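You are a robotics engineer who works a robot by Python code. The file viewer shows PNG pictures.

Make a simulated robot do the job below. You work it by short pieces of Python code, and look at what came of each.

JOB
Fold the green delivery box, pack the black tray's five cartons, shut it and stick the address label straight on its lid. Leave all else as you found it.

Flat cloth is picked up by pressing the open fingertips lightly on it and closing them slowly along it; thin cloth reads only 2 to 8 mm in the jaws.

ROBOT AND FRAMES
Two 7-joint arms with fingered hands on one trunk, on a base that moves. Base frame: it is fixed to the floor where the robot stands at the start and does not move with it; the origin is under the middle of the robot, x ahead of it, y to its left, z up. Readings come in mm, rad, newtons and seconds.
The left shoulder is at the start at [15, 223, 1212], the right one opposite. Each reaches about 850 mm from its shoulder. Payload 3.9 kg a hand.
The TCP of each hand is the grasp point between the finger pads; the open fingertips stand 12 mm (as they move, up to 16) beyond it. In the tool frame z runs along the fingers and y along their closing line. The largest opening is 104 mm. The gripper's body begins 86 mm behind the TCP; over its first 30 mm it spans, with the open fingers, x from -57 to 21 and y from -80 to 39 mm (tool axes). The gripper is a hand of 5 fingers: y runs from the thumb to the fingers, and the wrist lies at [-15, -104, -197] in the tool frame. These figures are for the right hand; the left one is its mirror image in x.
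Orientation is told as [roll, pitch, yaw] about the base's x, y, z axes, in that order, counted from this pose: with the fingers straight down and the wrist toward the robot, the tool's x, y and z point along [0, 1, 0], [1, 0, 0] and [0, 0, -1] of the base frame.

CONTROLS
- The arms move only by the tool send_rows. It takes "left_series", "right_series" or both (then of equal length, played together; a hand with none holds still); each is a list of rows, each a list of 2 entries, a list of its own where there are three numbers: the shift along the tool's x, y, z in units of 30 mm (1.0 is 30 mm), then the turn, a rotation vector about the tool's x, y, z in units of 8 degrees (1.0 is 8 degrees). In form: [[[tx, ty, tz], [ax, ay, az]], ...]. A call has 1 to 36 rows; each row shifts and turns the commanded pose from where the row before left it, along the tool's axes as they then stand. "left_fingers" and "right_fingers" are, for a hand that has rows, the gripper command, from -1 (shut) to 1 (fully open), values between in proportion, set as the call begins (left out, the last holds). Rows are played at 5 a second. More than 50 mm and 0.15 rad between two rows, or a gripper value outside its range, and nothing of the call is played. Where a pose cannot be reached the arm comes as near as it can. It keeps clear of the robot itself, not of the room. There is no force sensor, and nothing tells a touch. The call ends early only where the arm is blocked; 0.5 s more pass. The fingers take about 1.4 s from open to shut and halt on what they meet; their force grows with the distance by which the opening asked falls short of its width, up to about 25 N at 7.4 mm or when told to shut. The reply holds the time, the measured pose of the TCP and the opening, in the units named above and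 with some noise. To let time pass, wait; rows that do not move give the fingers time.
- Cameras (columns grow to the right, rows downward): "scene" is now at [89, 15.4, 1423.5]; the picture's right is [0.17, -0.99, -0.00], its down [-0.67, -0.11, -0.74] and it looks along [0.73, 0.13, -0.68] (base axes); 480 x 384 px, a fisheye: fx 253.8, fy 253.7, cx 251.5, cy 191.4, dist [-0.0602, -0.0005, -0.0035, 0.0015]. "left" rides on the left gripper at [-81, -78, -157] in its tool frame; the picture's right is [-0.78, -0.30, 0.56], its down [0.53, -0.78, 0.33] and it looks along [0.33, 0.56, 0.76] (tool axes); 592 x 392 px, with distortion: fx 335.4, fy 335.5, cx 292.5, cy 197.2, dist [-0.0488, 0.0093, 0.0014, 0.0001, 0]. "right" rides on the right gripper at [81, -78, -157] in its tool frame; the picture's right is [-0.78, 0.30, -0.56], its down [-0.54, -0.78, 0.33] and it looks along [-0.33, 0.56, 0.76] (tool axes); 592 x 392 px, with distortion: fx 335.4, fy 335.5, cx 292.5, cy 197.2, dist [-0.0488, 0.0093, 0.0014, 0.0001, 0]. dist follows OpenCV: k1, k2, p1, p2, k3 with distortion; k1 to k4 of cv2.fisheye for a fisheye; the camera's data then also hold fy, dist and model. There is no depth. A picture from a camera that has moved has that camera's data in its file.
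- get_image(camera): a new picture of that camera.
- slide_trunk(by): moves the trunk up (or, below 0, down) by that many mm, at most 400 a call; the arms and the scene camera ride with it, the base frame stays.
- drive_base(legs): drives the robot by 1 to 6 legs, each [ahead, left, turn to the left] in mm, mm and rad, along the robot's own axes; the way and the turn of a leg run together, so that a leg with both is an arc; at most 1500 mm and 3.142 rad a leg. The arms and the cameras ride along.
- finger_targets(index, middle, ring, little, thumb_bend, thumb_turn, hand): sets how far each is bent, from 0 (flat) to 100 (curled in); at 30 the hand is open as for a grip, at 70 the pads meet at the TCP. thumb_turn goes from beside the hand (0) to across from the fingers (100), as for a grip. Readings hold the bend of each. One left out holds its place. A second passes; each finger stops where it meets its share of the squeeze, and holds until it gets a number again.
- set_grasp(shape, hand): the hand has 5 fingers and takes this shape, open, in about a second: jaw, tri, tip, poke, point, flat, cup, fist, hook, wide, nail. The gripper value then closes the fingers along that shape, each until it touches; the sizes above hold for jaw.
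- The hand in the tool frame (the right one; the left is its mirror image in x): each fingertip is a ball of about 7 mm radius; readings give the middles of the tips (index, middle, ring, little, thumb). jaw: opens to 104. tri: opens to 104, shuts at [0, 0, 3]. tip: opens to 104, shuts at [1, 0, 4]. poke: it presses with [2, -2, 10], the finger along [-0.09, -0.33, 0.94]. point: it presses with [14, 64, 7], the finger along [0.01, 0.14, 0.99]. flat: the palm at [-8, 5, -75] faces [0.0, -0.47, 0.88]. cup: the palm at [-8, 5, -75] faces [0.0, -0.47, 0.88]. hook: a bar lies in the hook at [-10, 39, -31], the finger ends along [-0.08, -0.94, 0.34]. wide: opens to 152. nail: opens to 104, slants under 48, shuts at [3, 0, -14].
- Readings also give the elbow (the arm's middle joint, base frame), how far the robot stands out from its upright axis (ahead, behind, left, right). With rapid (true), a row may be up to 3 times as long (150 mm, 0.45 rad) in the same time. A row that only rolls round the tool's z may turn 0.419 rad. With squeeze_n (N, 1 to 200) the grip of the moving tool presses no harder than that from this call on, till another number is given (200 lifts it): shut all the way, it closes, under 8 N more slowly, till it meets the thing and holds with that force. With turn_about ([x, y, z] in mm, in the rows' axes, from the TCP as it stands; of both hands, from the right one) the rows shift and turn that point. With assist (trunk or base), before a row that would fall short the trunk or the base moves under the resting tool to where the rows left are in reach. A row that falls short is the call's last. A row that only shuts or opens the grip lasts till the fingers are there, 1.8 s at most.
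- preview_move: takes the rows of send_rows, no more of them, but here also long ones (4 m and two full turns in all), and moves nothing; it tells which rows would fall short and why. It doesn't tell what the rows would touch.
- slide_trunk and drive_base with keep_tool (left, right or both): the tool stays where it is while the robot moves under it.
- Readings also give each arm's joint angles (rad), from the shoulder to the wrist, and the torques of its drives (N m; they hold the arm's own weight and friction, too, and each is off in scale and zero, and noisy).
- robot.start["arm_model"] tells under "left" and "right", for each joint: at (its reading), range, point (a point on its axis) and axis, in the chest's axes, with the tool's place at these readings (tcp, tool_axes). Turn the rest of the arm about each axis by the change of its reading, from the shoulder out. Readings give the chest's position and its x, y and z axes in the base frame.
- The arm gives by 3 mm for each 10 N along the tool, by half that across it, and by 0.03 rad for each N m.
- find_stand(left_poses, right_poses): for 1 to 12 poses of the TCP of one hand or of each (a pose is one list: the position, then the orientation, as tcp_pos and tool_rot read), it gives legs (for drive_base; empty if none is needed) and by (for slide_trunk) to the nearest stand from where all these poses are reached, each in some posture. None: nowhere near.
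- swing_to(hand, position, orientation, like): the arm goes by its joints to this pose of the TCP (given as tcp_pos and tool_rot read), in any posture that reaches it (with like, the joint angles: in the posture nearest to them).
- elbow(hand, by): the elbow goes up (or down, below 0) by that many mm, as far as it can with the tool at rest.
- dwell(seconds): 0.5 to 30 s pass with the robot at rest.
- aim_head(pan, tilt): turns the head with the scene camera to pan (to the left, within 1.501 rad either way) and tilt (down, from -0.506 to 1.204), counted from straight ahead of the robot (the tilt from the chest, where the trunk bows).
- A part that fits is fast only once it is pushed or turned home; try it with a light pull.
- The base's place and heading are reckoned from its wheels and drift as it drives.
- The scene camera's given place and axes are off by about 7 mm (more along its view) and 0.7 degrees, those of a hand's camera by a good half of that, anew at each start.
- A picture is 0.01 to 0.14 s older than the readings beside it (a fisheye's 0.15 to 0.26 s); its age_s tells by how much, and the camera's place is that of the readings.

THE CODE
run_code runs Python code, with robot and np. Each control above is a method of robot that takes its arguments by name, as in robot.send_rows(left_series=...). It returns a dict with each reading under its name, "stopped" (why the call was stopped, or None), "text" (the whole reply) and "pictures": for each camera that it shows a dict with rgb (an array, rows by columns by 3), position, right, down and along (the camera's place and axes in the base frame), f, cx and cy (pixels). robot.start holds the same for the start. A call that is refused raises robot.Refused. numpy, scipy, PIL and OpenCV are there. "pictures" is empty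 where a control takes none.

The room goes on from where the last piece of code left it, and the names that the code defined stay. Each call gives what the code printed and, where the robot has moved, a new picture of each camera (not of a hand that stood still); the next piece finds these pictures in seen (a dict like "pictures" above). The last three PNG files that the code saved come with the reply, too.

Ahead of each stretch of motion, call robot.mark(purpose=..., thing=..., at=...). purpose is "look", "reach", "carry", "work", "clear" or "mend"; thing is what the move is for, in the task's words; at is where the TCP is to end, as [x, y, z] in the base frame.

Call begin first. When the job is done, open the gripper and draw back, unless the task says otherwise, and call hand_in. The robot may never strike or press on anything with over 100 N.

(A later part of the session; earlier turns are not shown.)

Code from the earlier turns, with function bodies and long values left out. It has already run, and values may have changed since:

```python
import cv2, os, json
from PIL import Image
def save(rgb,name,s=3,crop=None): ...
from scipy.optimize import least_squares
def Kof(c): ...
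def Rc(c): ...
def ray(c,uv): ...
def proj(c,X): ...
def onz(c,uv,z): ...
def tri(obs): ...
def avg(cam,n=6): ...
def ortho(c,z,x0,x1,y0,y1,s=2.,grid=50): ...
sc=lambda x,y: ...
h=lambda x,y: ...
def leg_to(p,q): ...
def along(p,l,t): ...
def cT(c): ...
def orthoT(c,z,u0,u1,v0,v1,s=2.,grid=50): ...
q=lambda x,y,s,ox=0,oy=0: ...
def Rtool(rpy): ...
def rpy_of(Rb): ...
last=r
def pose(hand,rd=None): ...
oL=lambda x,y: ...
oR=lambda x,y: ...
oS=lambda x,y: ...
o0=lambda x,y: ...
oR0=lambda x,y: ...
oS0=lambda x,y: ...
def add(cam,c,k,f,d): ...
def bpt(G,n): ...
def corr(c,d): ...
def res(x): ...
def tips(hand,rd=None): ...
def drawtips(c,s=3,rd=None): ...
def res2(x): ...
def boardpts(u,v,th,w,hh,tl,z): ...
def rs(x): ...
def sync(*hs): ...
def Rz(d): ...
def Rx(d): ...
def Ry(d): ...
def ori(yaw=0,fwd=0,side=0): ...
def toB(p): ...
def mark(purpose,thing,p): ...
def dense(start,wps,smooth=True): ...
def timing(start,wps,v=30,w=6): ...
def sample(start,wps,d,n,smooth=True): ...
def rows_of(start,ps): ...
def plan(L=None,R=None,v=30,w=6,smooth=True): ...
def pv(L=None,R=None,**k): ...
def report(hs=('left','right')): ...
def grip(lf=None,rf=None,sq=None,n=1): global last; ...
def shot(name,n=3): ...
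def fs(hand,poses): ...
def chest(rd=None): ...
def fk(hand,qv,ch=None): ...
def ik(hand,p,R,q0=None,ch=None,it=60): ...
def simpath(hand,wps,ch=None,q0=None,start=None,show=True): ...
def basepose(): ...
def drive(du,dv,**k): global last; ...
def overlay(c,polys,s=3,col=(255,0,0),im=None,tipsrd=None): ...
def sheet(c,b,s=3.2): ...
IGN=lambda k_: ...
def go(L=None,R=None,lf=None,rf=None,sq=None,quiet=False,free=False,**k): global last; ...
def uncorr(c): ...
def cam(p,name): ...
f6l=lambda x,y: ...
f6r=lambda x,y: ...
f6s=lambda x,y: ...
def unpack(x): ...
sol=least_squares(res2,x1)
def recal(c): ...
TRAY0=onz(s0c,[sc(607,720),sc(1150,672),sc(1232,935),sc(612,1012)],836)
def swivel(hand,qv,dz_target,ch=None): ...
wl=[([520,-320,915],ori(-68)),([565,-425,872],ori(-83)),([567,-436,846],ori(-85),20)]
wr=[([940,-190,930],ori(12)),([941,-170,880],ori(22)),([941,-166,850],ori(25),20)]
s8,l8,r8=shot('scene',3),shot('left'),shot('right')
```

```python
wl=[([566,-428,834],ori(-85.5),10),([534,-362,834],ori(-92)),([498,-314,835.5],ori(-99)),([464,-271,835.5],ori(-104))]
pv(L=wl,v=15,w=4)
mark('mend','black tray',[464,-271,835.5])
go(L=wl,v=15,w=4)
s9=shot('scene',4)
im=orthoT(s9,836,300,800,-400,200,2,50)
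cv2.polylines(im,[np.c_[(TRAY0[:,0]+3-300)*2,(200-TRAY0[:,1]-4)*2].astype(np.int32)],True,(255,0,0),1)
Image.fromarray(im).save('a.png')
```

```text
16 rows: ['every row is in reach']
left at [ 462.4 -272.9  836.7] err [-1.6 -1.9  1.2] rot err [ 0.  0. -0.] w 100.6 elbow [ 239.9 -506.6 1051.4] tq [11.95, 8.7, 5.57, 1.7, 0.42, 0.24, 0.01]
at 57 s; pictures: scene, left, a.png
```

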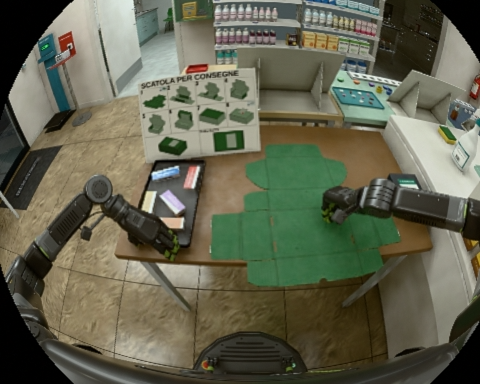

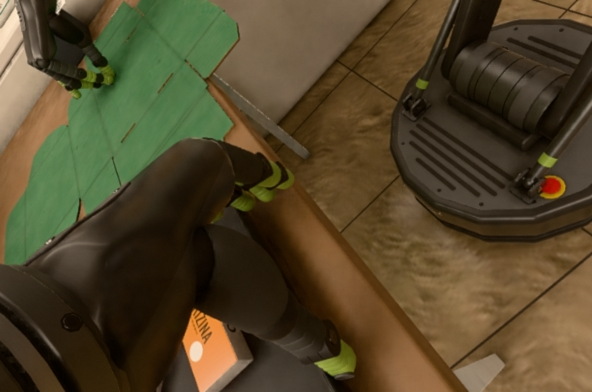

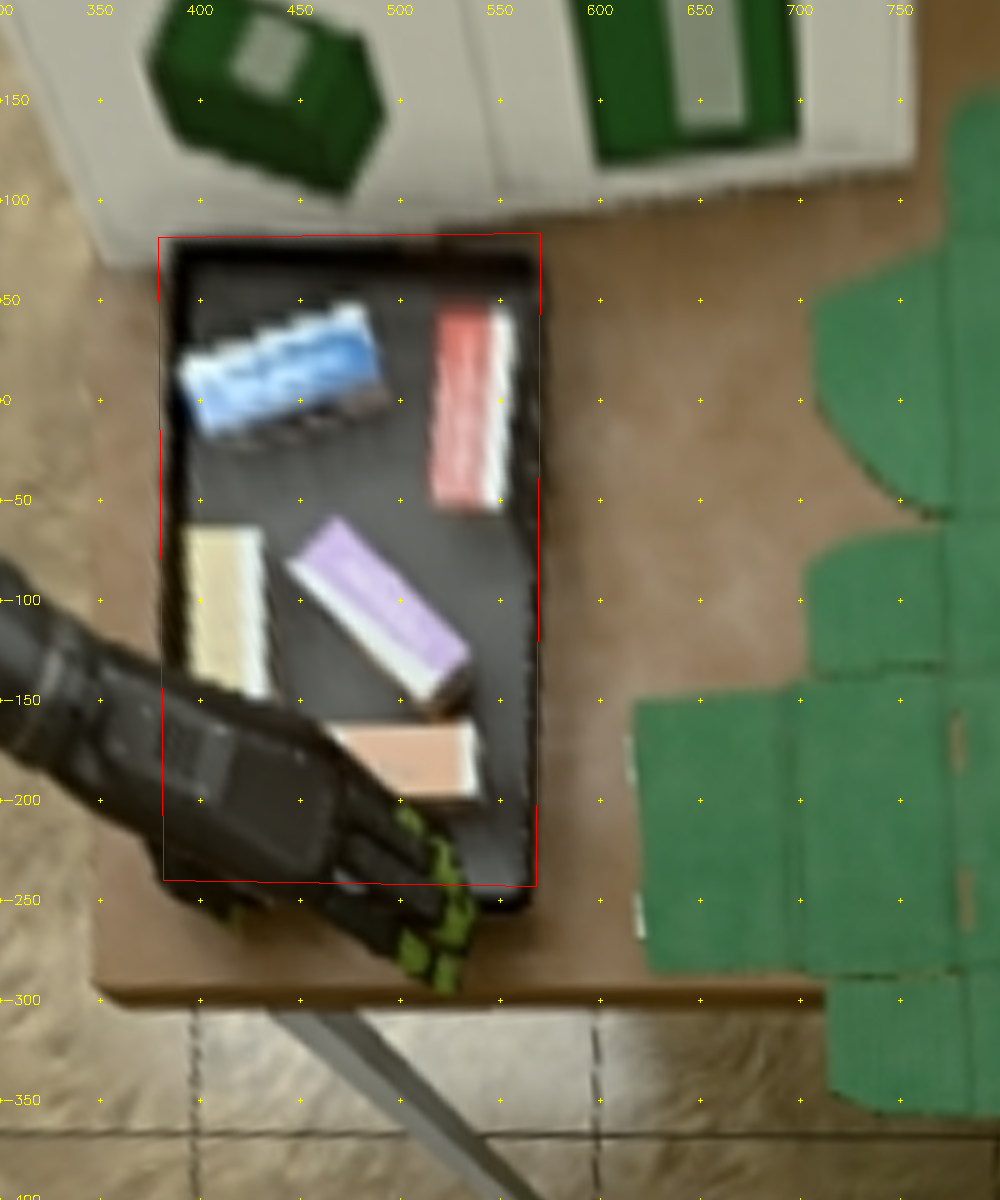

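```python
ZB=823.3
BOX=dict(u=892.5,v=-198.1,th=3.1,F=0,Bk=0,lid=0,tuck=0,dL=0,dR=0,eFL=0,eFR=0,eBL=0,eBR=0,oL=0,oR=0,iL=0,iR=0)
def H(R=np.eye(3),t=(0,0,0)):
    M=np.eye(4); M[:3,:3]=R; M[:3,3]=t; return M
def hinge(R,p): p=np.array(p,float); return H(R,p-R@p)
def frames(b):
    T={'base':H(Rz(b['th']),(b['u'],b['v'],ZB+b.get('dz',0)))}
    T['F']=T['base']@hinge(Rx(-b['F']),(0,-76,0)); T['Bk']=T['base']@hinge(Rx(b['Bk']),(0,76,0))
    T['lid']=T['Bk']@hinge(Rx(b['lid']),(0,155,0)); T['tuck']=T['lid']@hinge(Rx(b['tuck']),(0,303,0))
    for S,s in(('L',-1),('R',1)):
        T['eF'+S]=T['F']@hinge(Ry(-s*b['eF'+S]),(s*114.5,0,0)); T['eB'+S]=T['Bk']@hinge(Ry(-s*b['eB'+S]),(s*114.5,0,0))
        T['d'+S]=T['lid']@hinge(Ry(-s*b['d'+S]),(s*106.8,0,0))
        T['o'+S]=T['base']@hinge(Ry(-s*b['o'+S]),(s*116.5,0,0))
        T['br'+S]=T['o'+S]@hinge(Ry(-s*b['i'+S]/2),(s*192.5,0,0)); T['i'+S]=T['br'+S]@hinge(Ry(-s*b['i'+S]/2),(s*198,0,0))
    return T
PAN={'base':[(-116.5,-76),(116.5,-76),(116.5,76),(-116.5,76)],'F':[(-114.5,-76),(114.5,-76),(114.5,-152),(-114.5,-152)],'Bk':[(-114.5,76),(114.5,76),(114.5,155),(-114.5,155)],
 'lid':[(-106.8,155),(106.8,155),(106.8,303),(-106.8,303)],'tuck':[(-102,303),(102,303),(102,358),(97,369),(86,374),(-86,374),(-97,369),(-102,358)]}
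for S,s in(('L',-1),('R',1)):
    e=[(114.5,78),(183,78),(185,81),(185,135.4),(161,149.5),(114.5,150.5)]
    PAN['eB'+S]=[(s*a,b_) for a,b_ in e]; PAN['eF'+S]=[(s*a,-b_) for a,b_ in e]
    PAN['d'+S]=[(s*a,b_) for a,b_ in[(106.8,156),(122,160),(138,170),(156,190),(174,218.3),(174,270.4),(106.8,295)]]
    PAN['o'+S]=[(s*116.5,-76.8),(s*192.5,-76.8),(s*192.5,76.8),(s*116.5,76.8)]; PAN['i'+S]=[(s*198,-72.5),(s*275.9,-70),(s*275.9,70),(s*198,72.5)]
def bp(pan,a,b_,n=0,box=None): return (frames(box or BOX)[pan]@[a,b_,n,1])[:3]
def boxpolys(b=None,only=None):
    T=frames(b or BOX); out=[]
    for k,pl in PAN.items():
        if only and k not in only: continue
        out.append([(T[k]@[a,b_,0,1])[:3] for a,b_ in pl+pl[:1]])
    if not only or 'base' in only:
        for s in(-1,1):
            for t in(-1,1): out.append([(T['base']@[s*a,t*b_,0,1])[:3] for a,b_ in[(108.6,24.6),(112.6,24.6),(112.6,55.7),(108.6,55.7),(108.6,24.6)]])
    return out
def show(c,name,s=3,crop=None,model=True,only=None,gain=1.0):
    c2=dict(c); c2['rgb']=np.clip(c['rgb']*gain,0,255).astype(np.uint8)
    im=overlay(c2,boxpolys(only=only) if model else [],s)
    if crop: im=im[int(crop[1]*s):int(crop[3]*s),int(crop[0]*s):int(crop[2]*s)]
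    Image.fromarray(im).save(name)
def fitbox(obs,keys,prior=None):
    def f(x):
        b=dict(BOX); b.update(zip(keys,x)); T=frames(b)
        return np.r_[np.concatenate([proj(c,(T[p]@[a,b_,0,1])[:3])[0]-uv for c,p,a,b_,uv in obs]),(x-np.array([BOX[k] for k in keys]))/100]
    s=least_squares(f,np.array([BOX[k] for k in keys],float)); BOX.update(zip(keys,map(float,s.x)))
    print({k:round(BOX[k],1) for k in keys},'res',s.fun[:-len(keys)].round(1))
l9,r9=shot('left'),shot('right')
show(s9,'a.png',6,(190,135,420,300)); show(r9,'b.png',2.5); show(l9,'c.png',4,(0,0,320,280))
```

```text
at 57 s; pictures: a.png, b.png, c.png
```

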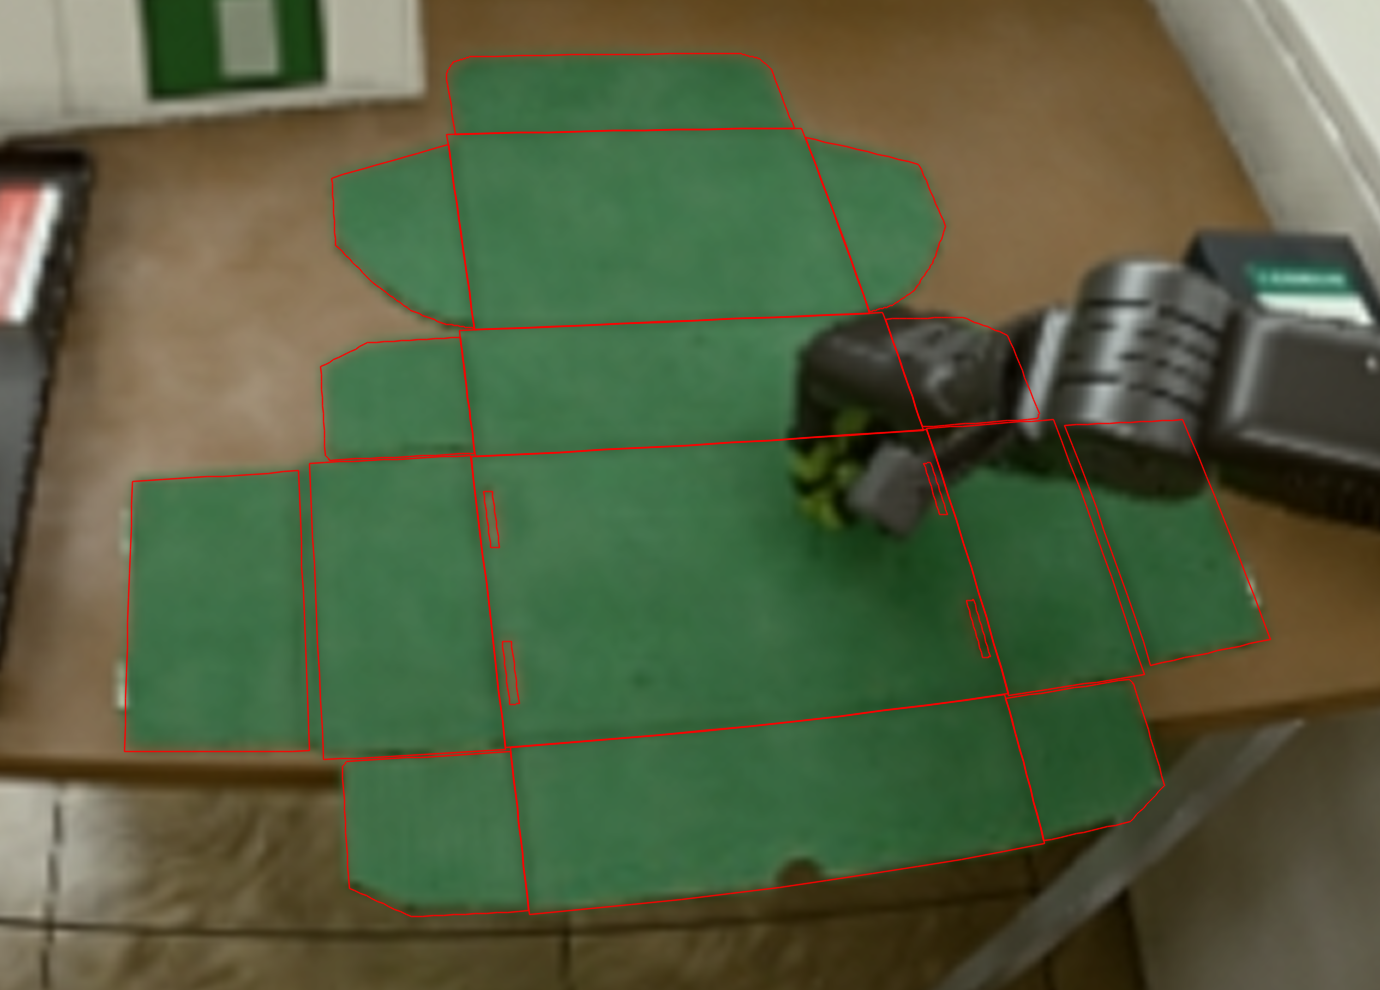

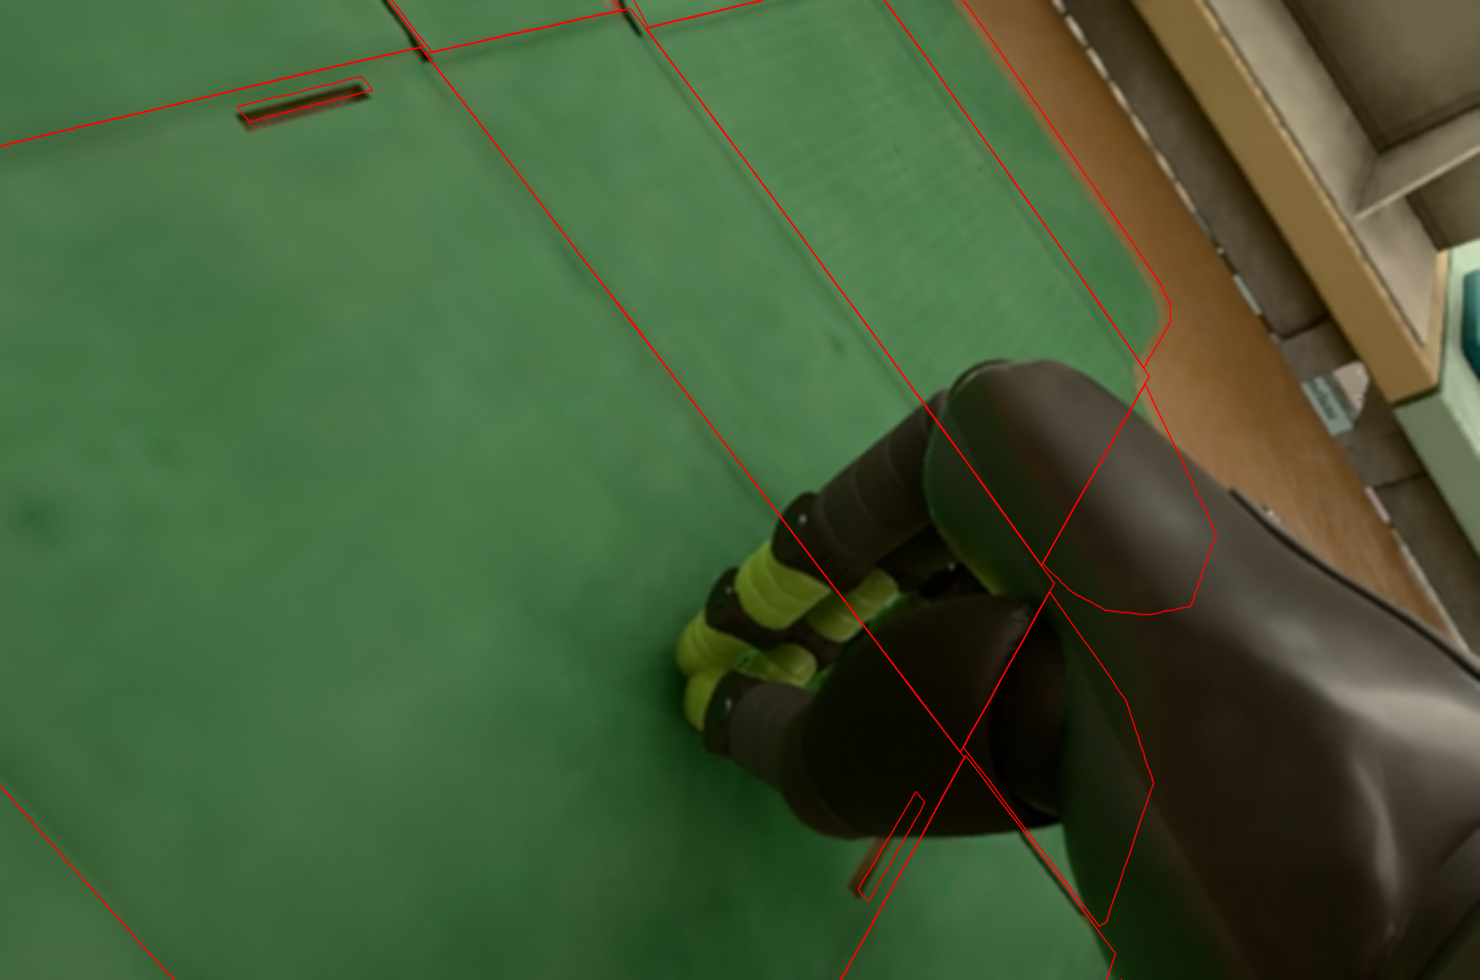

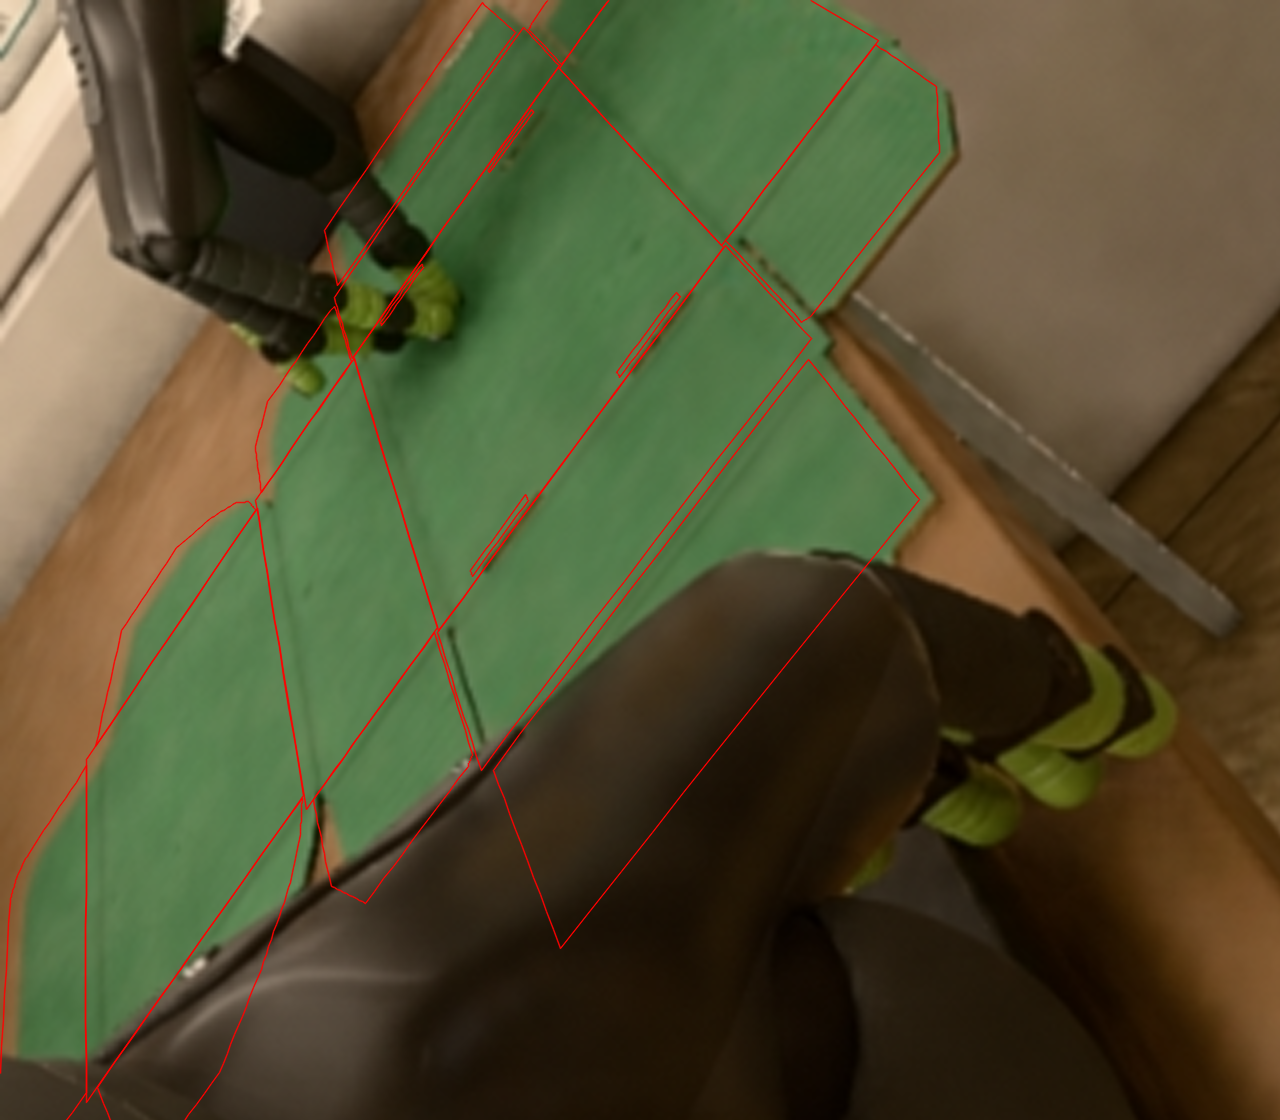

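```python
add('left',l9['raw'],3,lambda x,y:np.array(q(x,y,4)),{'enL':(449,627),'fnL':(741,239),'dnL':(319,795),'sbfL':(484,571),'sbnL':(538,495),'sffL':(633,371),'sfnL':(689,293),'inL':(937,497)})
add('right',r9['raw'],3,lambda x,y:np.array(h(x,y)),{'enL':(427,61),'dnL':(640,35),'sbfL':(365,92),'sbnL':(244,122),'sp1':(838,347),'sbnR':(853,889)})
add('scene',s9['raw'],3,lambda x,y:np.array(q(x,y,6,190,135)),{'dfL':(331,178),'dcL':(334,244),'ecL':(319,365),'sbcL':(491,518),'sfcL':(510,672),'sfcR':(978,628),'ifL':(130,480),'inR':(1270,640),'dfR':(920,165),'sp1':(699,339)})
NB=4
sol=least_squares(res2,np.r_[sol.x[:28],891,-200,.05,sol.x[28:]]); C,zb,B,G=unpack(sol.x)
print({k:np.r_[v[:3],np.degrees(v[3:])].round(2).tolist() for k,v in C.items()},zb,B[:,:2],np.degrees(B[:,2]),G)
rr=res(sol.x[:-15])[18:].reshape(-1,2)*.5; print('rms',np.sqrt((rr**2).mean()),rr[-24:].round(1).tolist())
```

```text
{'scene': [3.58, 1.0, 11.3, 0.31, 0.21, -0.1], 'left': [-4.09, -0.89, -7.61, -0.32, 0.33, 0.06], 'right': [-3.16, -5.18, 5.25, -0.03, -0.03, -0.16]} 820.268295078877 [[ 878.4 -209.2]
 [ 893.4 -197.1]
 [ 893.8 -198.4]
 [ 894.  -198.8]] [0.1 3.7 3.  3.2] {'dn': array([107.5, 156.2]), 'df': array([175.5, 272.8]), 'dc': array([175.5, 220.2]), 'ec': array([186.6, 136.5]), 'en': array([115.4,  78.1]), 'sbf': array([111.2,  56.1]), 'sbn': array([111.1,  25. ]), 'if': array([278. ,  70.6]), 'of': array([196.5,  77.5]), 'sp1': array([  8.2, 142. ]), 'sp2': array([-35.4, 244.5])}
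rms 0.44526737557836965 [[-0.5, 0.7], [-0.9, 0.4], [-1.0, -0.3], [-0.2, 0.1], [0.1, 0.3], [-0.6, 0.3], [0.3, 0.1], [-0.2, 0.0], [-0.0, -0.7], [0.4, -0.6], [-0.4, -0.4], [-0.5, 0.6], [0.2, -0.6], [1.0, 1.6], [-0.3, 0.1], [-0.1, 0.3], [-0.1, 0.4], [-0.1, 0.3], [-0.1, 0.2], [-0.3, 0.2], [0.1, 0.5], [-0.2, -0.1], [-0.5, -0.1], [-0.1, 0.5]]
at 57 s; pictures: none, as the robot has not moved
```

```python
sol=least_squares(lambda x:np.r_[res2(x),(x[18]-822.5)/.6],sol.x); C,zb,B,G=unpack(sol.x); CAL=C; print(zb,B[3],np.degrees(B[3,2]),G)
ZB=822.0; BOX.update(u=B[3,0],v=B[3,1],th=np.degrees(B[3,2]))
def bx(a,b_,hh): return bp('base',a,b_,hh)
def tcp_for(tip_world,R,tip_tool): return np.array(tip_world)-R@np.array(tip_tool,float)
TH=np.array([0,-33,2.5])     # thumb tip at half opening
Rf=ori(-40,55)
def front_arc(phi,r=58,a=-70,off=9): return bp('F',a,-76-r,-off,dict(BOX,F=phi))
w_app=[([520,-330,880],ori(-80,15)),([680,-395,860],ori(-50,45)),(tcp_for(front_arc(-22,72),Rf,TH),Rf)]
w_fold=[(tcp_for(front_arc(p),Rf,TH),Rf) for p in(-8,15,40,65,85,100)]
simpath('left',w_app+w_fold); pv(L=w_app+w_fold,v=35)
```

```text
822.1648402953351 [ 893.9 -199.     0.1] 3.211052817885094 {'dn': array([107.5, 156.2]), 'df': array([175.4, 272.7]), 'dc': array([175.5, 220.1]), 'ec': array([186.6, 136.5]), 'en': array([115.3,  78.1]), 'sbf': array([111.2,  56.1]), 'sbn': array([111.1,  25. ]), 'if': array([278. ,  70.5]), 'of': array([196.4,  77.4]), 'sp1': array([  8.2, 142. ]), 'sp2': array([-35.4, 244.4])}
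left [ 520. -330.  880.] err 0/0 worst 0 elbow [ 195. -587. 1085.] wrist [ 368. -342. 1043.] q [0.22, 1.19, -0.57, 2.07, 1.84, -0.86, -1.05]
left [ 680. -395.  860.] err 0/0 worst 0 elbow [ 289. -725.  974.] wrist [ 507. -521.  926.] q [-0.43, 0.71, -0.58, 2.26, 0.96, -0.06, -0.71]
left [ 842.6 -329.1  815.1] err 0/0 worst 0 elbow [ 465. -689.  889.] wrist [ 689. -489.  843.] q [-0.2, 0.14, -0.82, 1.73, 0.79, 0.19, -0.85]
left [ 842.2 -321.9  833.5] err 0/0 worst 0 elbow [ 476. -696.  889.] wrist [ 688. -482.  861.] q [-0.23, 0.1, -0.77, 1.79, 0.79, 0.1, -0.89]
left [ 842.3 -324.1  856.8] err 0/0 worst 0 elbow [ 492. -714.  893.] wrist [ 688. -484.  884.] q [-0.29, 0.05, -0.71, 1.87, 0.77, -0.0, -0.93]
left [ 841.9 -316.   880.9] err 0/0 worst 0 elbow [ 513. -723.  896.] wrist [ 688. -476.  908.] q [-0.32, -0.02, -0.65, 1.94, 0.74, -0.12, -0.95]
left [ 840.9 -298.5  899.2] err 0/0 worst 0 elbow [ 534. -718.  897.] wrist [ 687. -459.  927.] q [-0.31, -0.08, -0.6, 1.97, 0.71, -0.22, -0.94]
left [ 839.9 -279.8  907.5] err 0/0 worst 0 elbow [ 544. -705.  895.] wrist [ 686. -440.  935.] q [-0.27, -0.12, -0.56, 1.96, 0.7, -0.28, -0.93]
left [ 839.  -264.6  909.1] err 0/0 worst 0 elbow [ 548. -691.  892.] wrist [ 685. -425.  937.] q [-0.23, -0.13, -0.54, 1.93, 0.71, -0.29, -0.92]
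22 rows: ['every row is in reach']
at 57 s; pictures: scene
```

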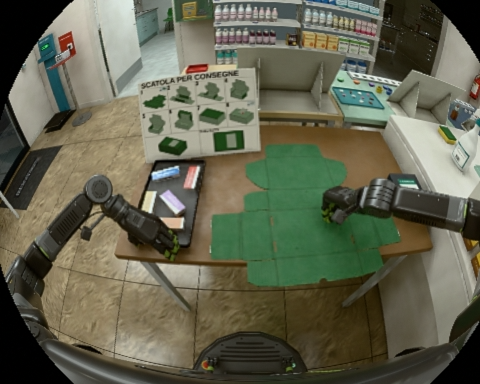

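```python
w_app=[([505,-325,870],ori(-85,12)),([680,-400,855],ori(-52,45)),([795,-378,820],Rf),(tcp_for(front_arc(-22,72),Rf,TH),Rf,20)]
mark('reach','front wall of the green delivery box',w_app[-1][0])
ok=go(L=w_app,v=35,lf=0,sq=200)
print(tips('left'),last['left_fingertips'])
if ok:
    mark('work','front wall of the green delivery box',w_fold[-1][0])
    go(L=w_fold,v=12)
s10,l10,r10=shot('scene'),shot('left'),shot('right')
BOX['F']=100
show(s10,'a.png',6,(190,135,420,320)); show(r10,'b.png',2.5); show(l10,'c.png',2.5)
```

```text
left at [ 842.8 -329.6  816. ] err [ 0.2 -0.5  0.9] rot err [-0.2  0.2  0.1] w 51.8 elbow [ 455.6 -676.7  889.3] tq [2.26, -1.39, 0.04, 6.65, -0.2, 0.49, 0.07]
[[ 861.6 -316.8  840.8]
 [ 848.5 -305.8  840.6]
 [ 835.2 -297.4  843.3]
 [ 816.6 -295.8  851.1]
 [ 832.7 -342.4  786.2]] [[-6.2, 32.9, 3.6], [10.9, 32.7, 3.7], [26.5, 33.8, 0.5], [41.8, 34.0, -12.8], [-0.4, -33.7, 3.9]]
left at [ 837.5 -265.1  906.3] err [-1.5 -0.4 -2.8] rot err [-0.4  0.4  0.2] w 51.4 elbow [ 418.5 -568.8  899.4] tq [9.51, -2.72, 3.64, 6.92, -0.81, -0.44, -0.1]
at 66 s; pictures: scene, right, left, a.png, b.png, c.png
```

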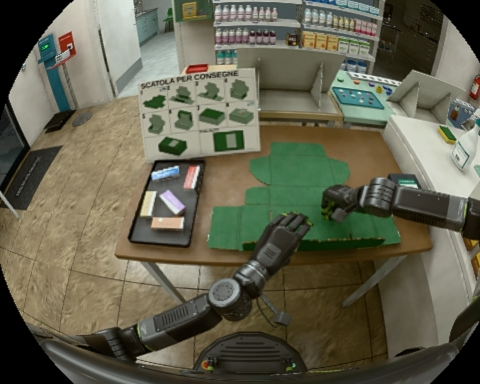

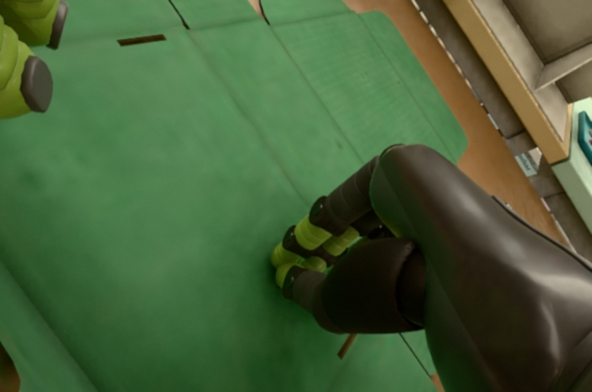

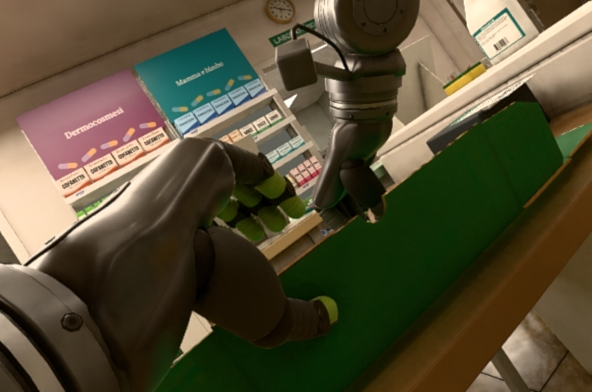

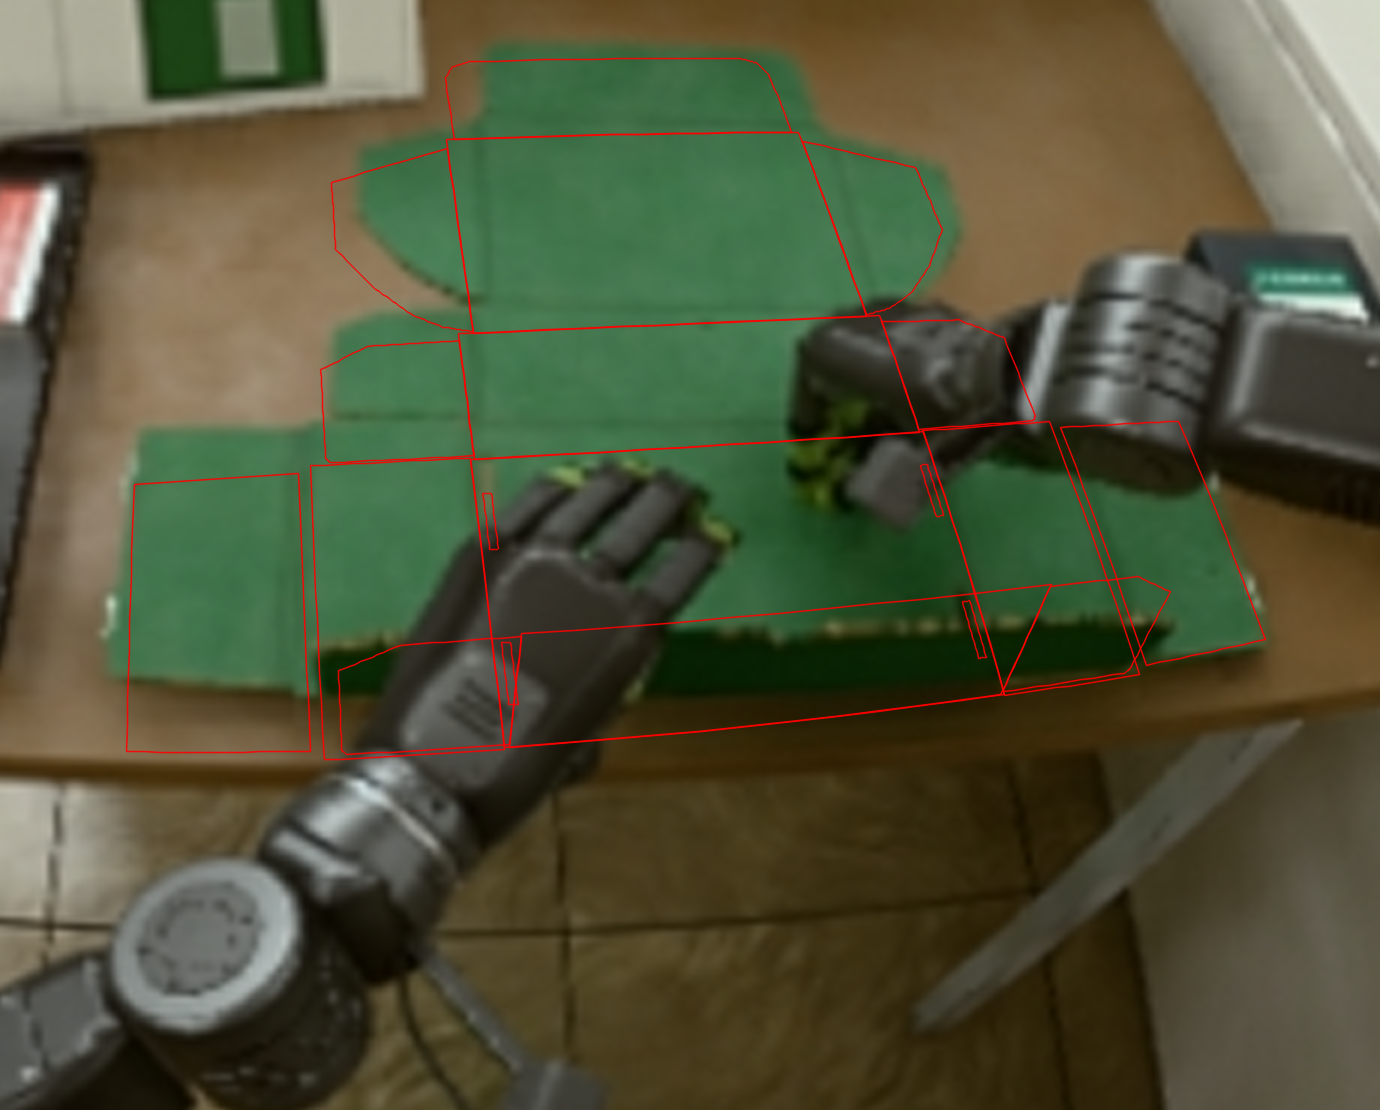

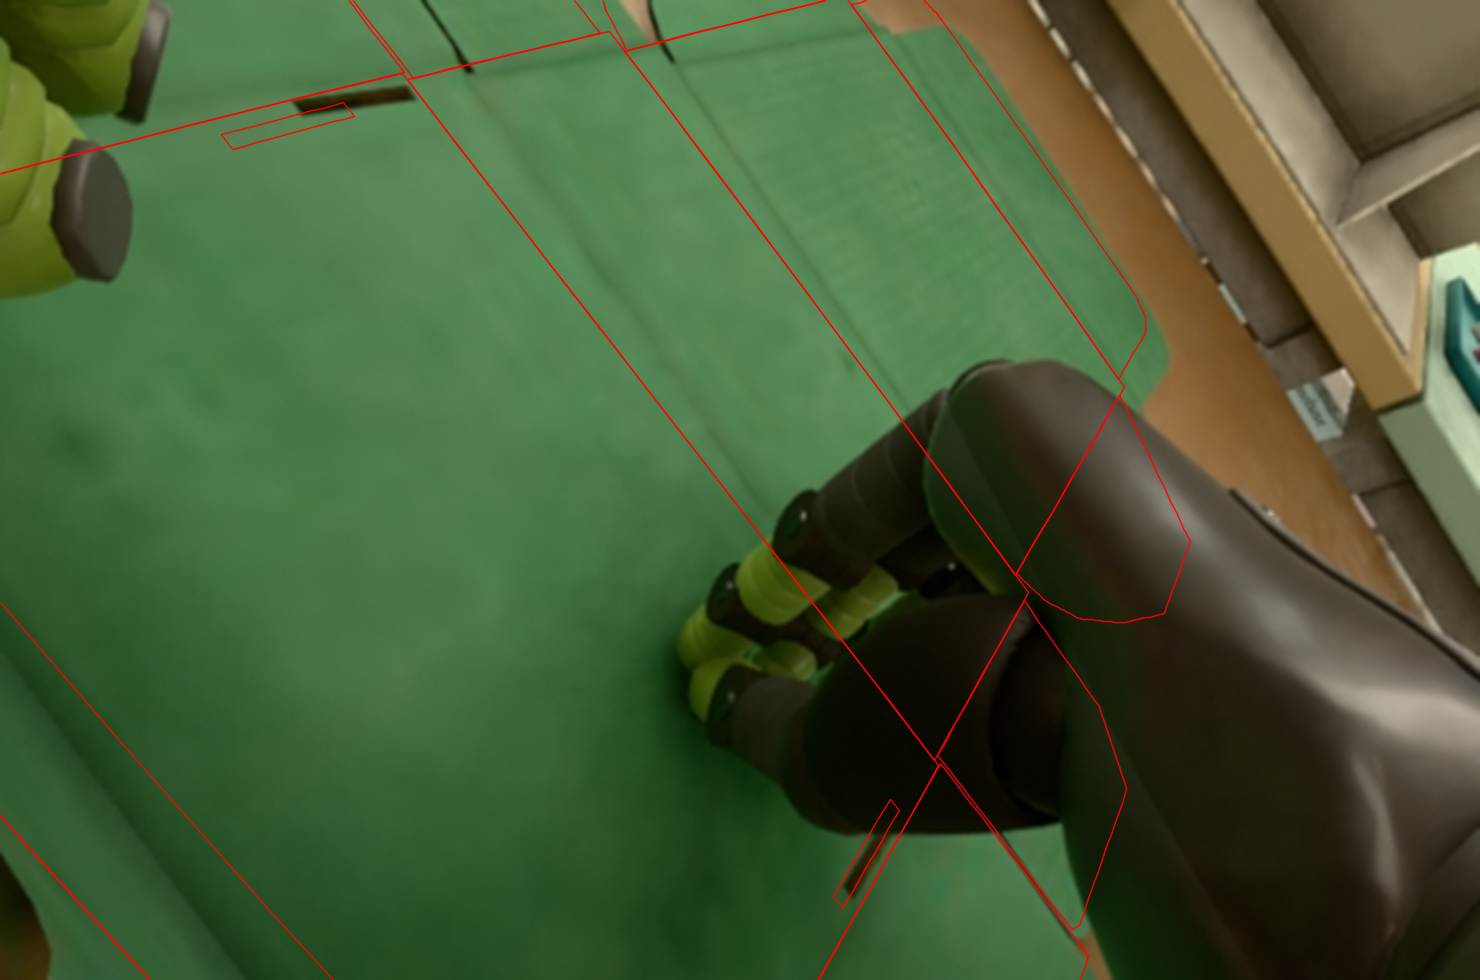

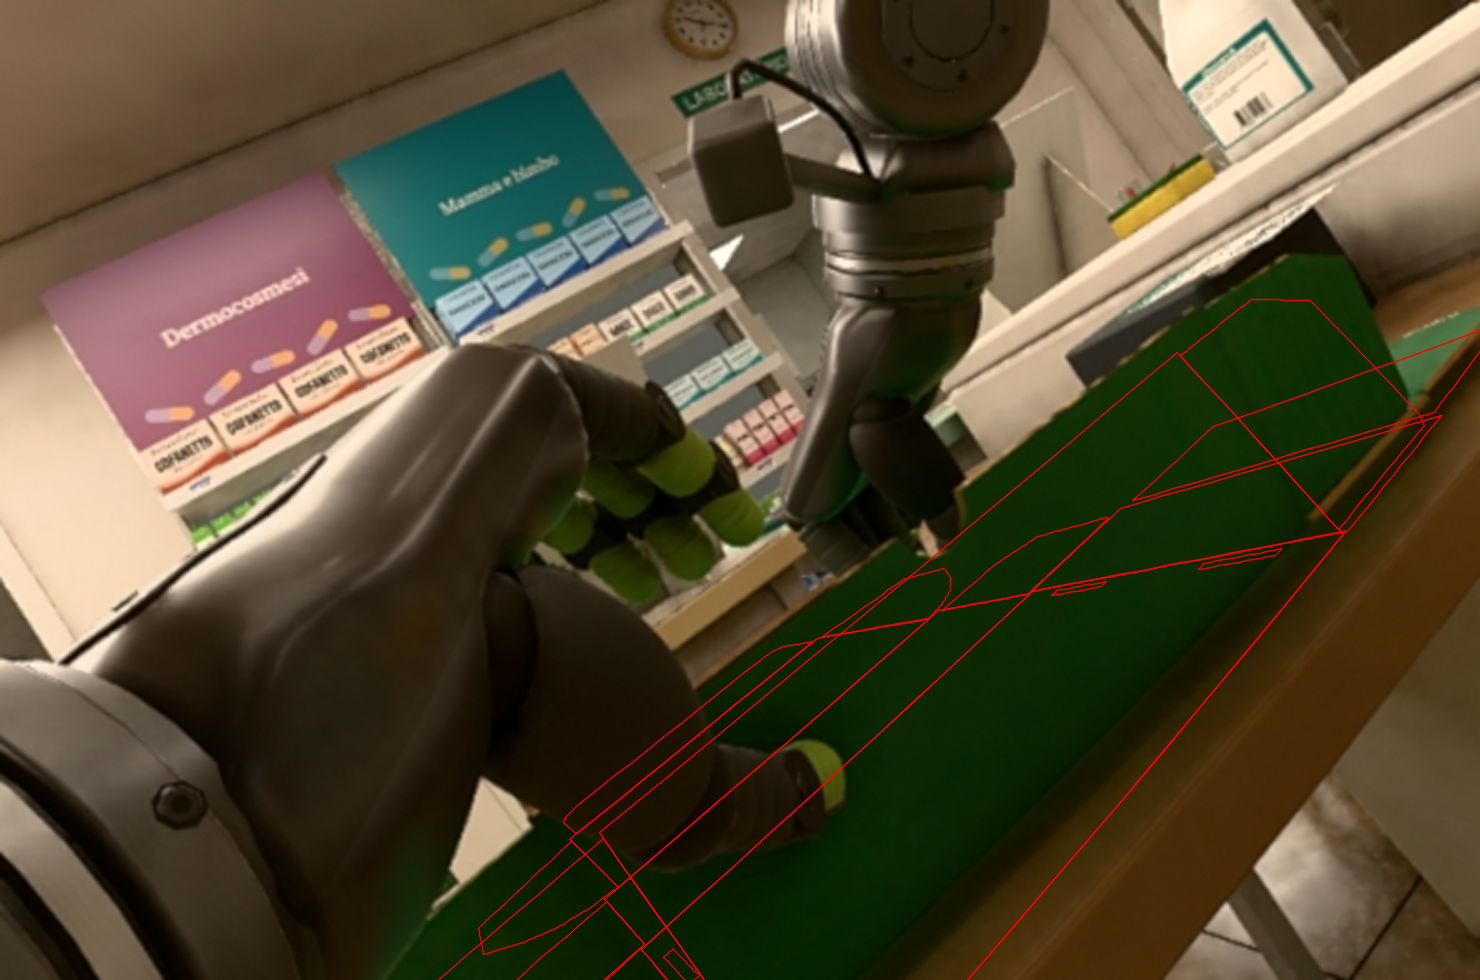

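```python
fitbox([(r10,'base',-115.3,78,h(470,70)),(r10,'base',-107.5,156,h(673,62)),(r10,'base',-111.1,56,h(409,93)),(r10,'base',-111.1,25,h(299,106)),(r10,'base',8.2,142,h(848,361)),(r10,'base',111.1,25,h(849,889)),
 (l10,'eFR',186.5,-136.5,h(1340,255)),(l10,'eFR',162,-150.5,h(1287,254)),(s10,'iL',-278,-70.5,q(108,676,6,190,135)),(s10,'iL',-278,70.5,q(140,428,6,190,135)),(s10,'iR',278,-70.5,q(1268,650,6,190,135))],['u','v','th','F'])
report(); print(tips('right'),tips('left'))
show(s10,'a.png',6,(190,135,420,320)); show(l10,'c.png',2.5,gain=1.8,only=['F','eFL','eFR','base'])
```

```text
{'u': 890.8, 'v': -188.5, 'th': -0.5, 'F': 83.6} res [ 0.5  0.3  0.2 -1.1  0.9  1.3 -0.5  4.8  0.7 -0.  -2.2 -0.6  4.  10.4  2.6  8.8 -0.   2.9 -0.4  1.2 -1.1  0.7]
left at [ 837.5 -265.1  906.3] err [-1.5 -0.4 -2.8] rot err [-0.4  0.4  0.2] w 51.4 elbow [ 418.5 -568.8  899.4] tq [9.51, -2.72, 3.64, 6.92, -0.81, -0.44, -0.1]
right at [ 941.1 -163.2  838.2] err [-2.9  4.8  7.2] rot err [0.7 0.4 0. ] w 0.0 elbow [1202.8 -437.7 1163.2] tq [8.01, 2.36, 2.03, 1.72, 0.44, -0.54, -0.17]
[[ 933.5 -161.1  834.6]
 [ 950.7 -157.1  834.1]
 [ 964.3 -148.1  838.5]
 [ 961.7 -105.7  851.2]
 [ 943.  -166.1  836.4]] [[ 856.4 -252.1  931. ]
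 [ 843.2 -241.2  930.7]
 [ 830.  -232.7  933.5]
 [ 811.4 -231.1  941.4]
 [ 827.3 -278.   876.6]]
at 66 s; pictures: a.png, c.png
```

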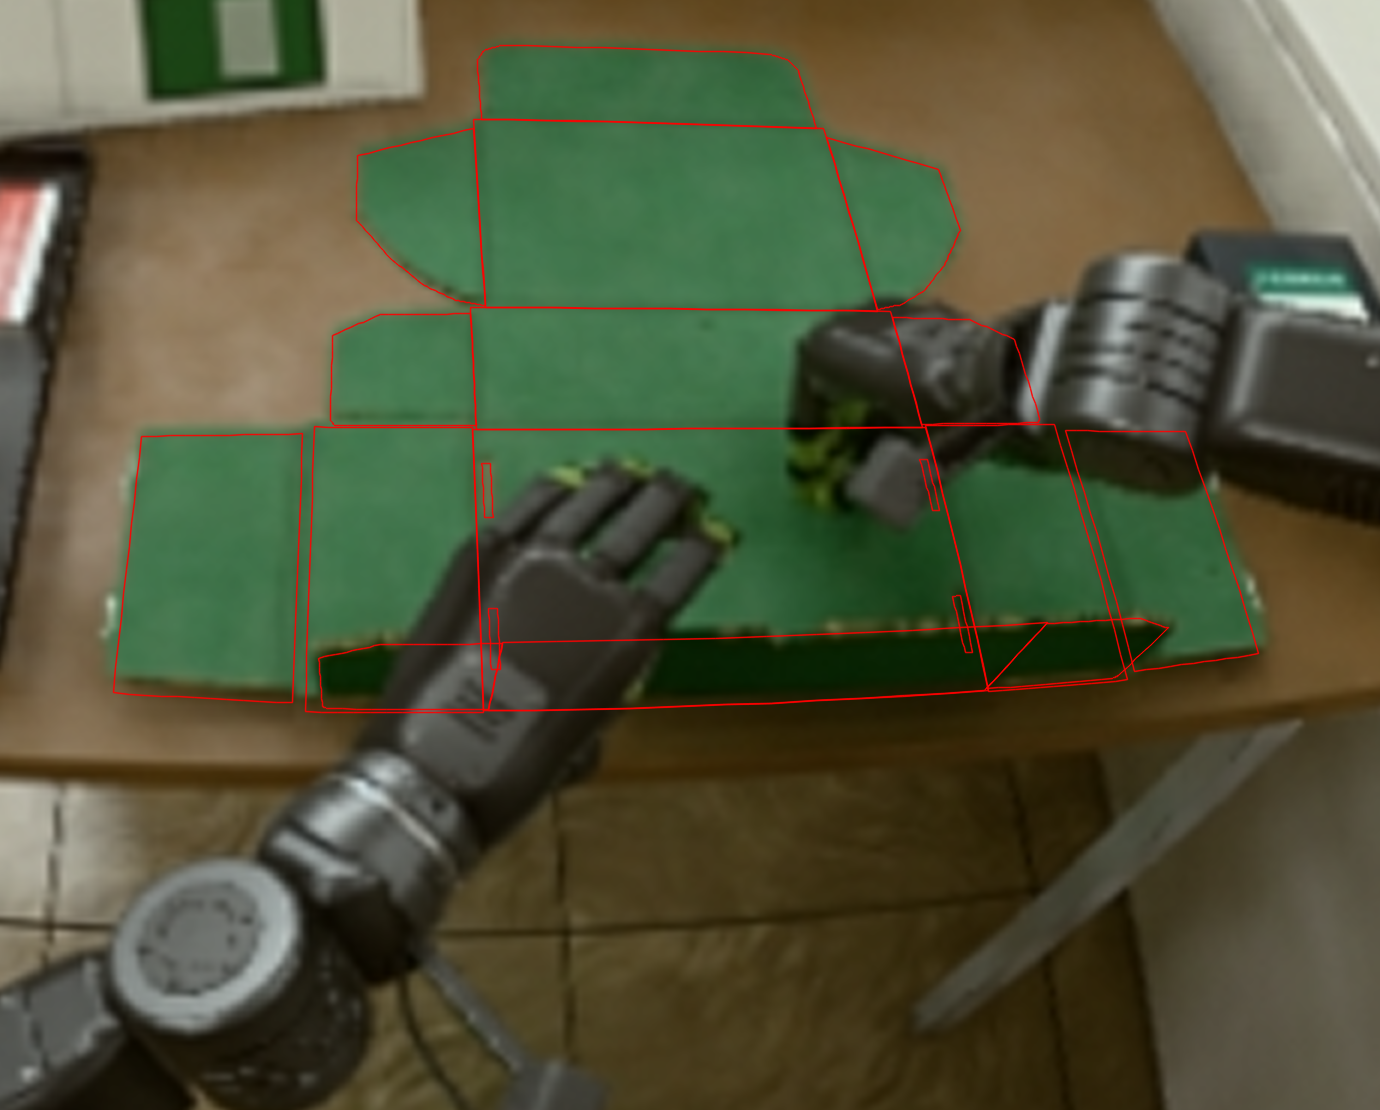

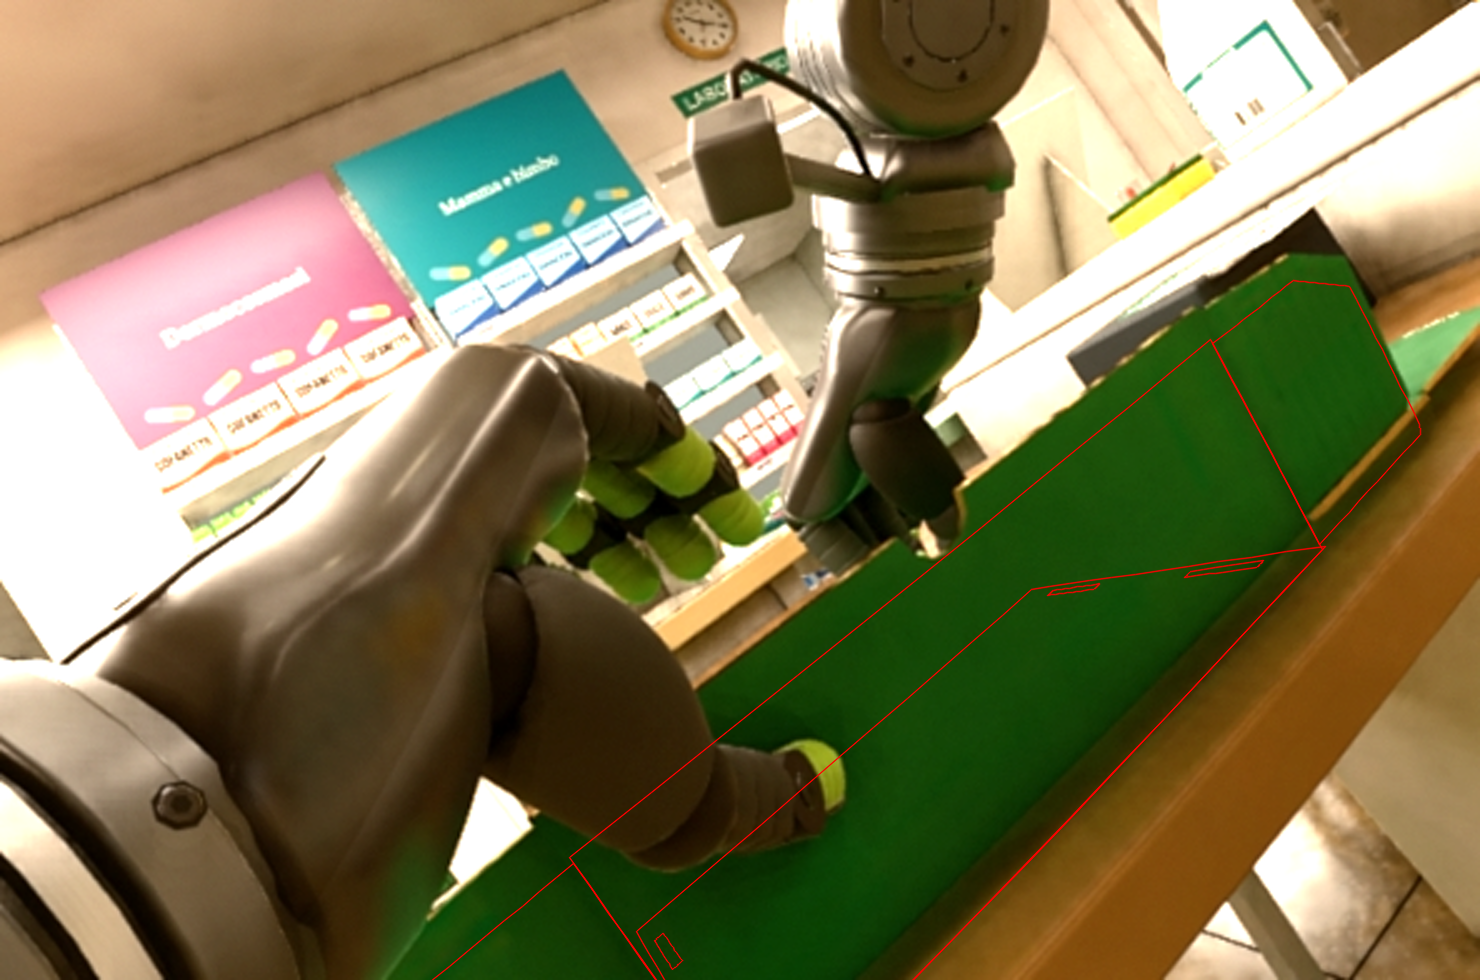

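```python
w=[(tcp_for(front_arc(p,52),Rf,TH),Rf) for p in(65,45)]
mark('work','front wall of the green delivery box',w[-1][0])
go(L=w,v=10); report(['right']); print(tips('left')[4])
s11,l11,r11=shot('scene'),shot('left'),shot('right')
show(s11,'a.png',6,(190,135,420,320)); show(l11,'c.png',2.5,gain=1.8,only=['F','eFL','eFR','base']); show(r11,'b.png',2.5)
```

```text
left at [ 833.  -292.5  880.8] err [ 2.4  1.5 -0.1] rot err [-0.1  0.2 -0. ] w 51.2 elbow [ 427.1 -622.8  891.3] tq [5.45, -0.7, 1.31, 6.62, -0.4, -0.27, -0.03]
right at [ 943.2 -164.9  835.1] err [-0.8  3.1  4.1] rot err [0.5 0.4 0.1] w 0.0 elbow [1203.6 -440.2 1159.5] tq [13.02, 2.72, 4.89, 1.94, 0.06, -0.29, -0.15]
[ 821.4 -304.2  852.1]
at 68 s; pictures: scene, left, a.png, c.png, b.png
```

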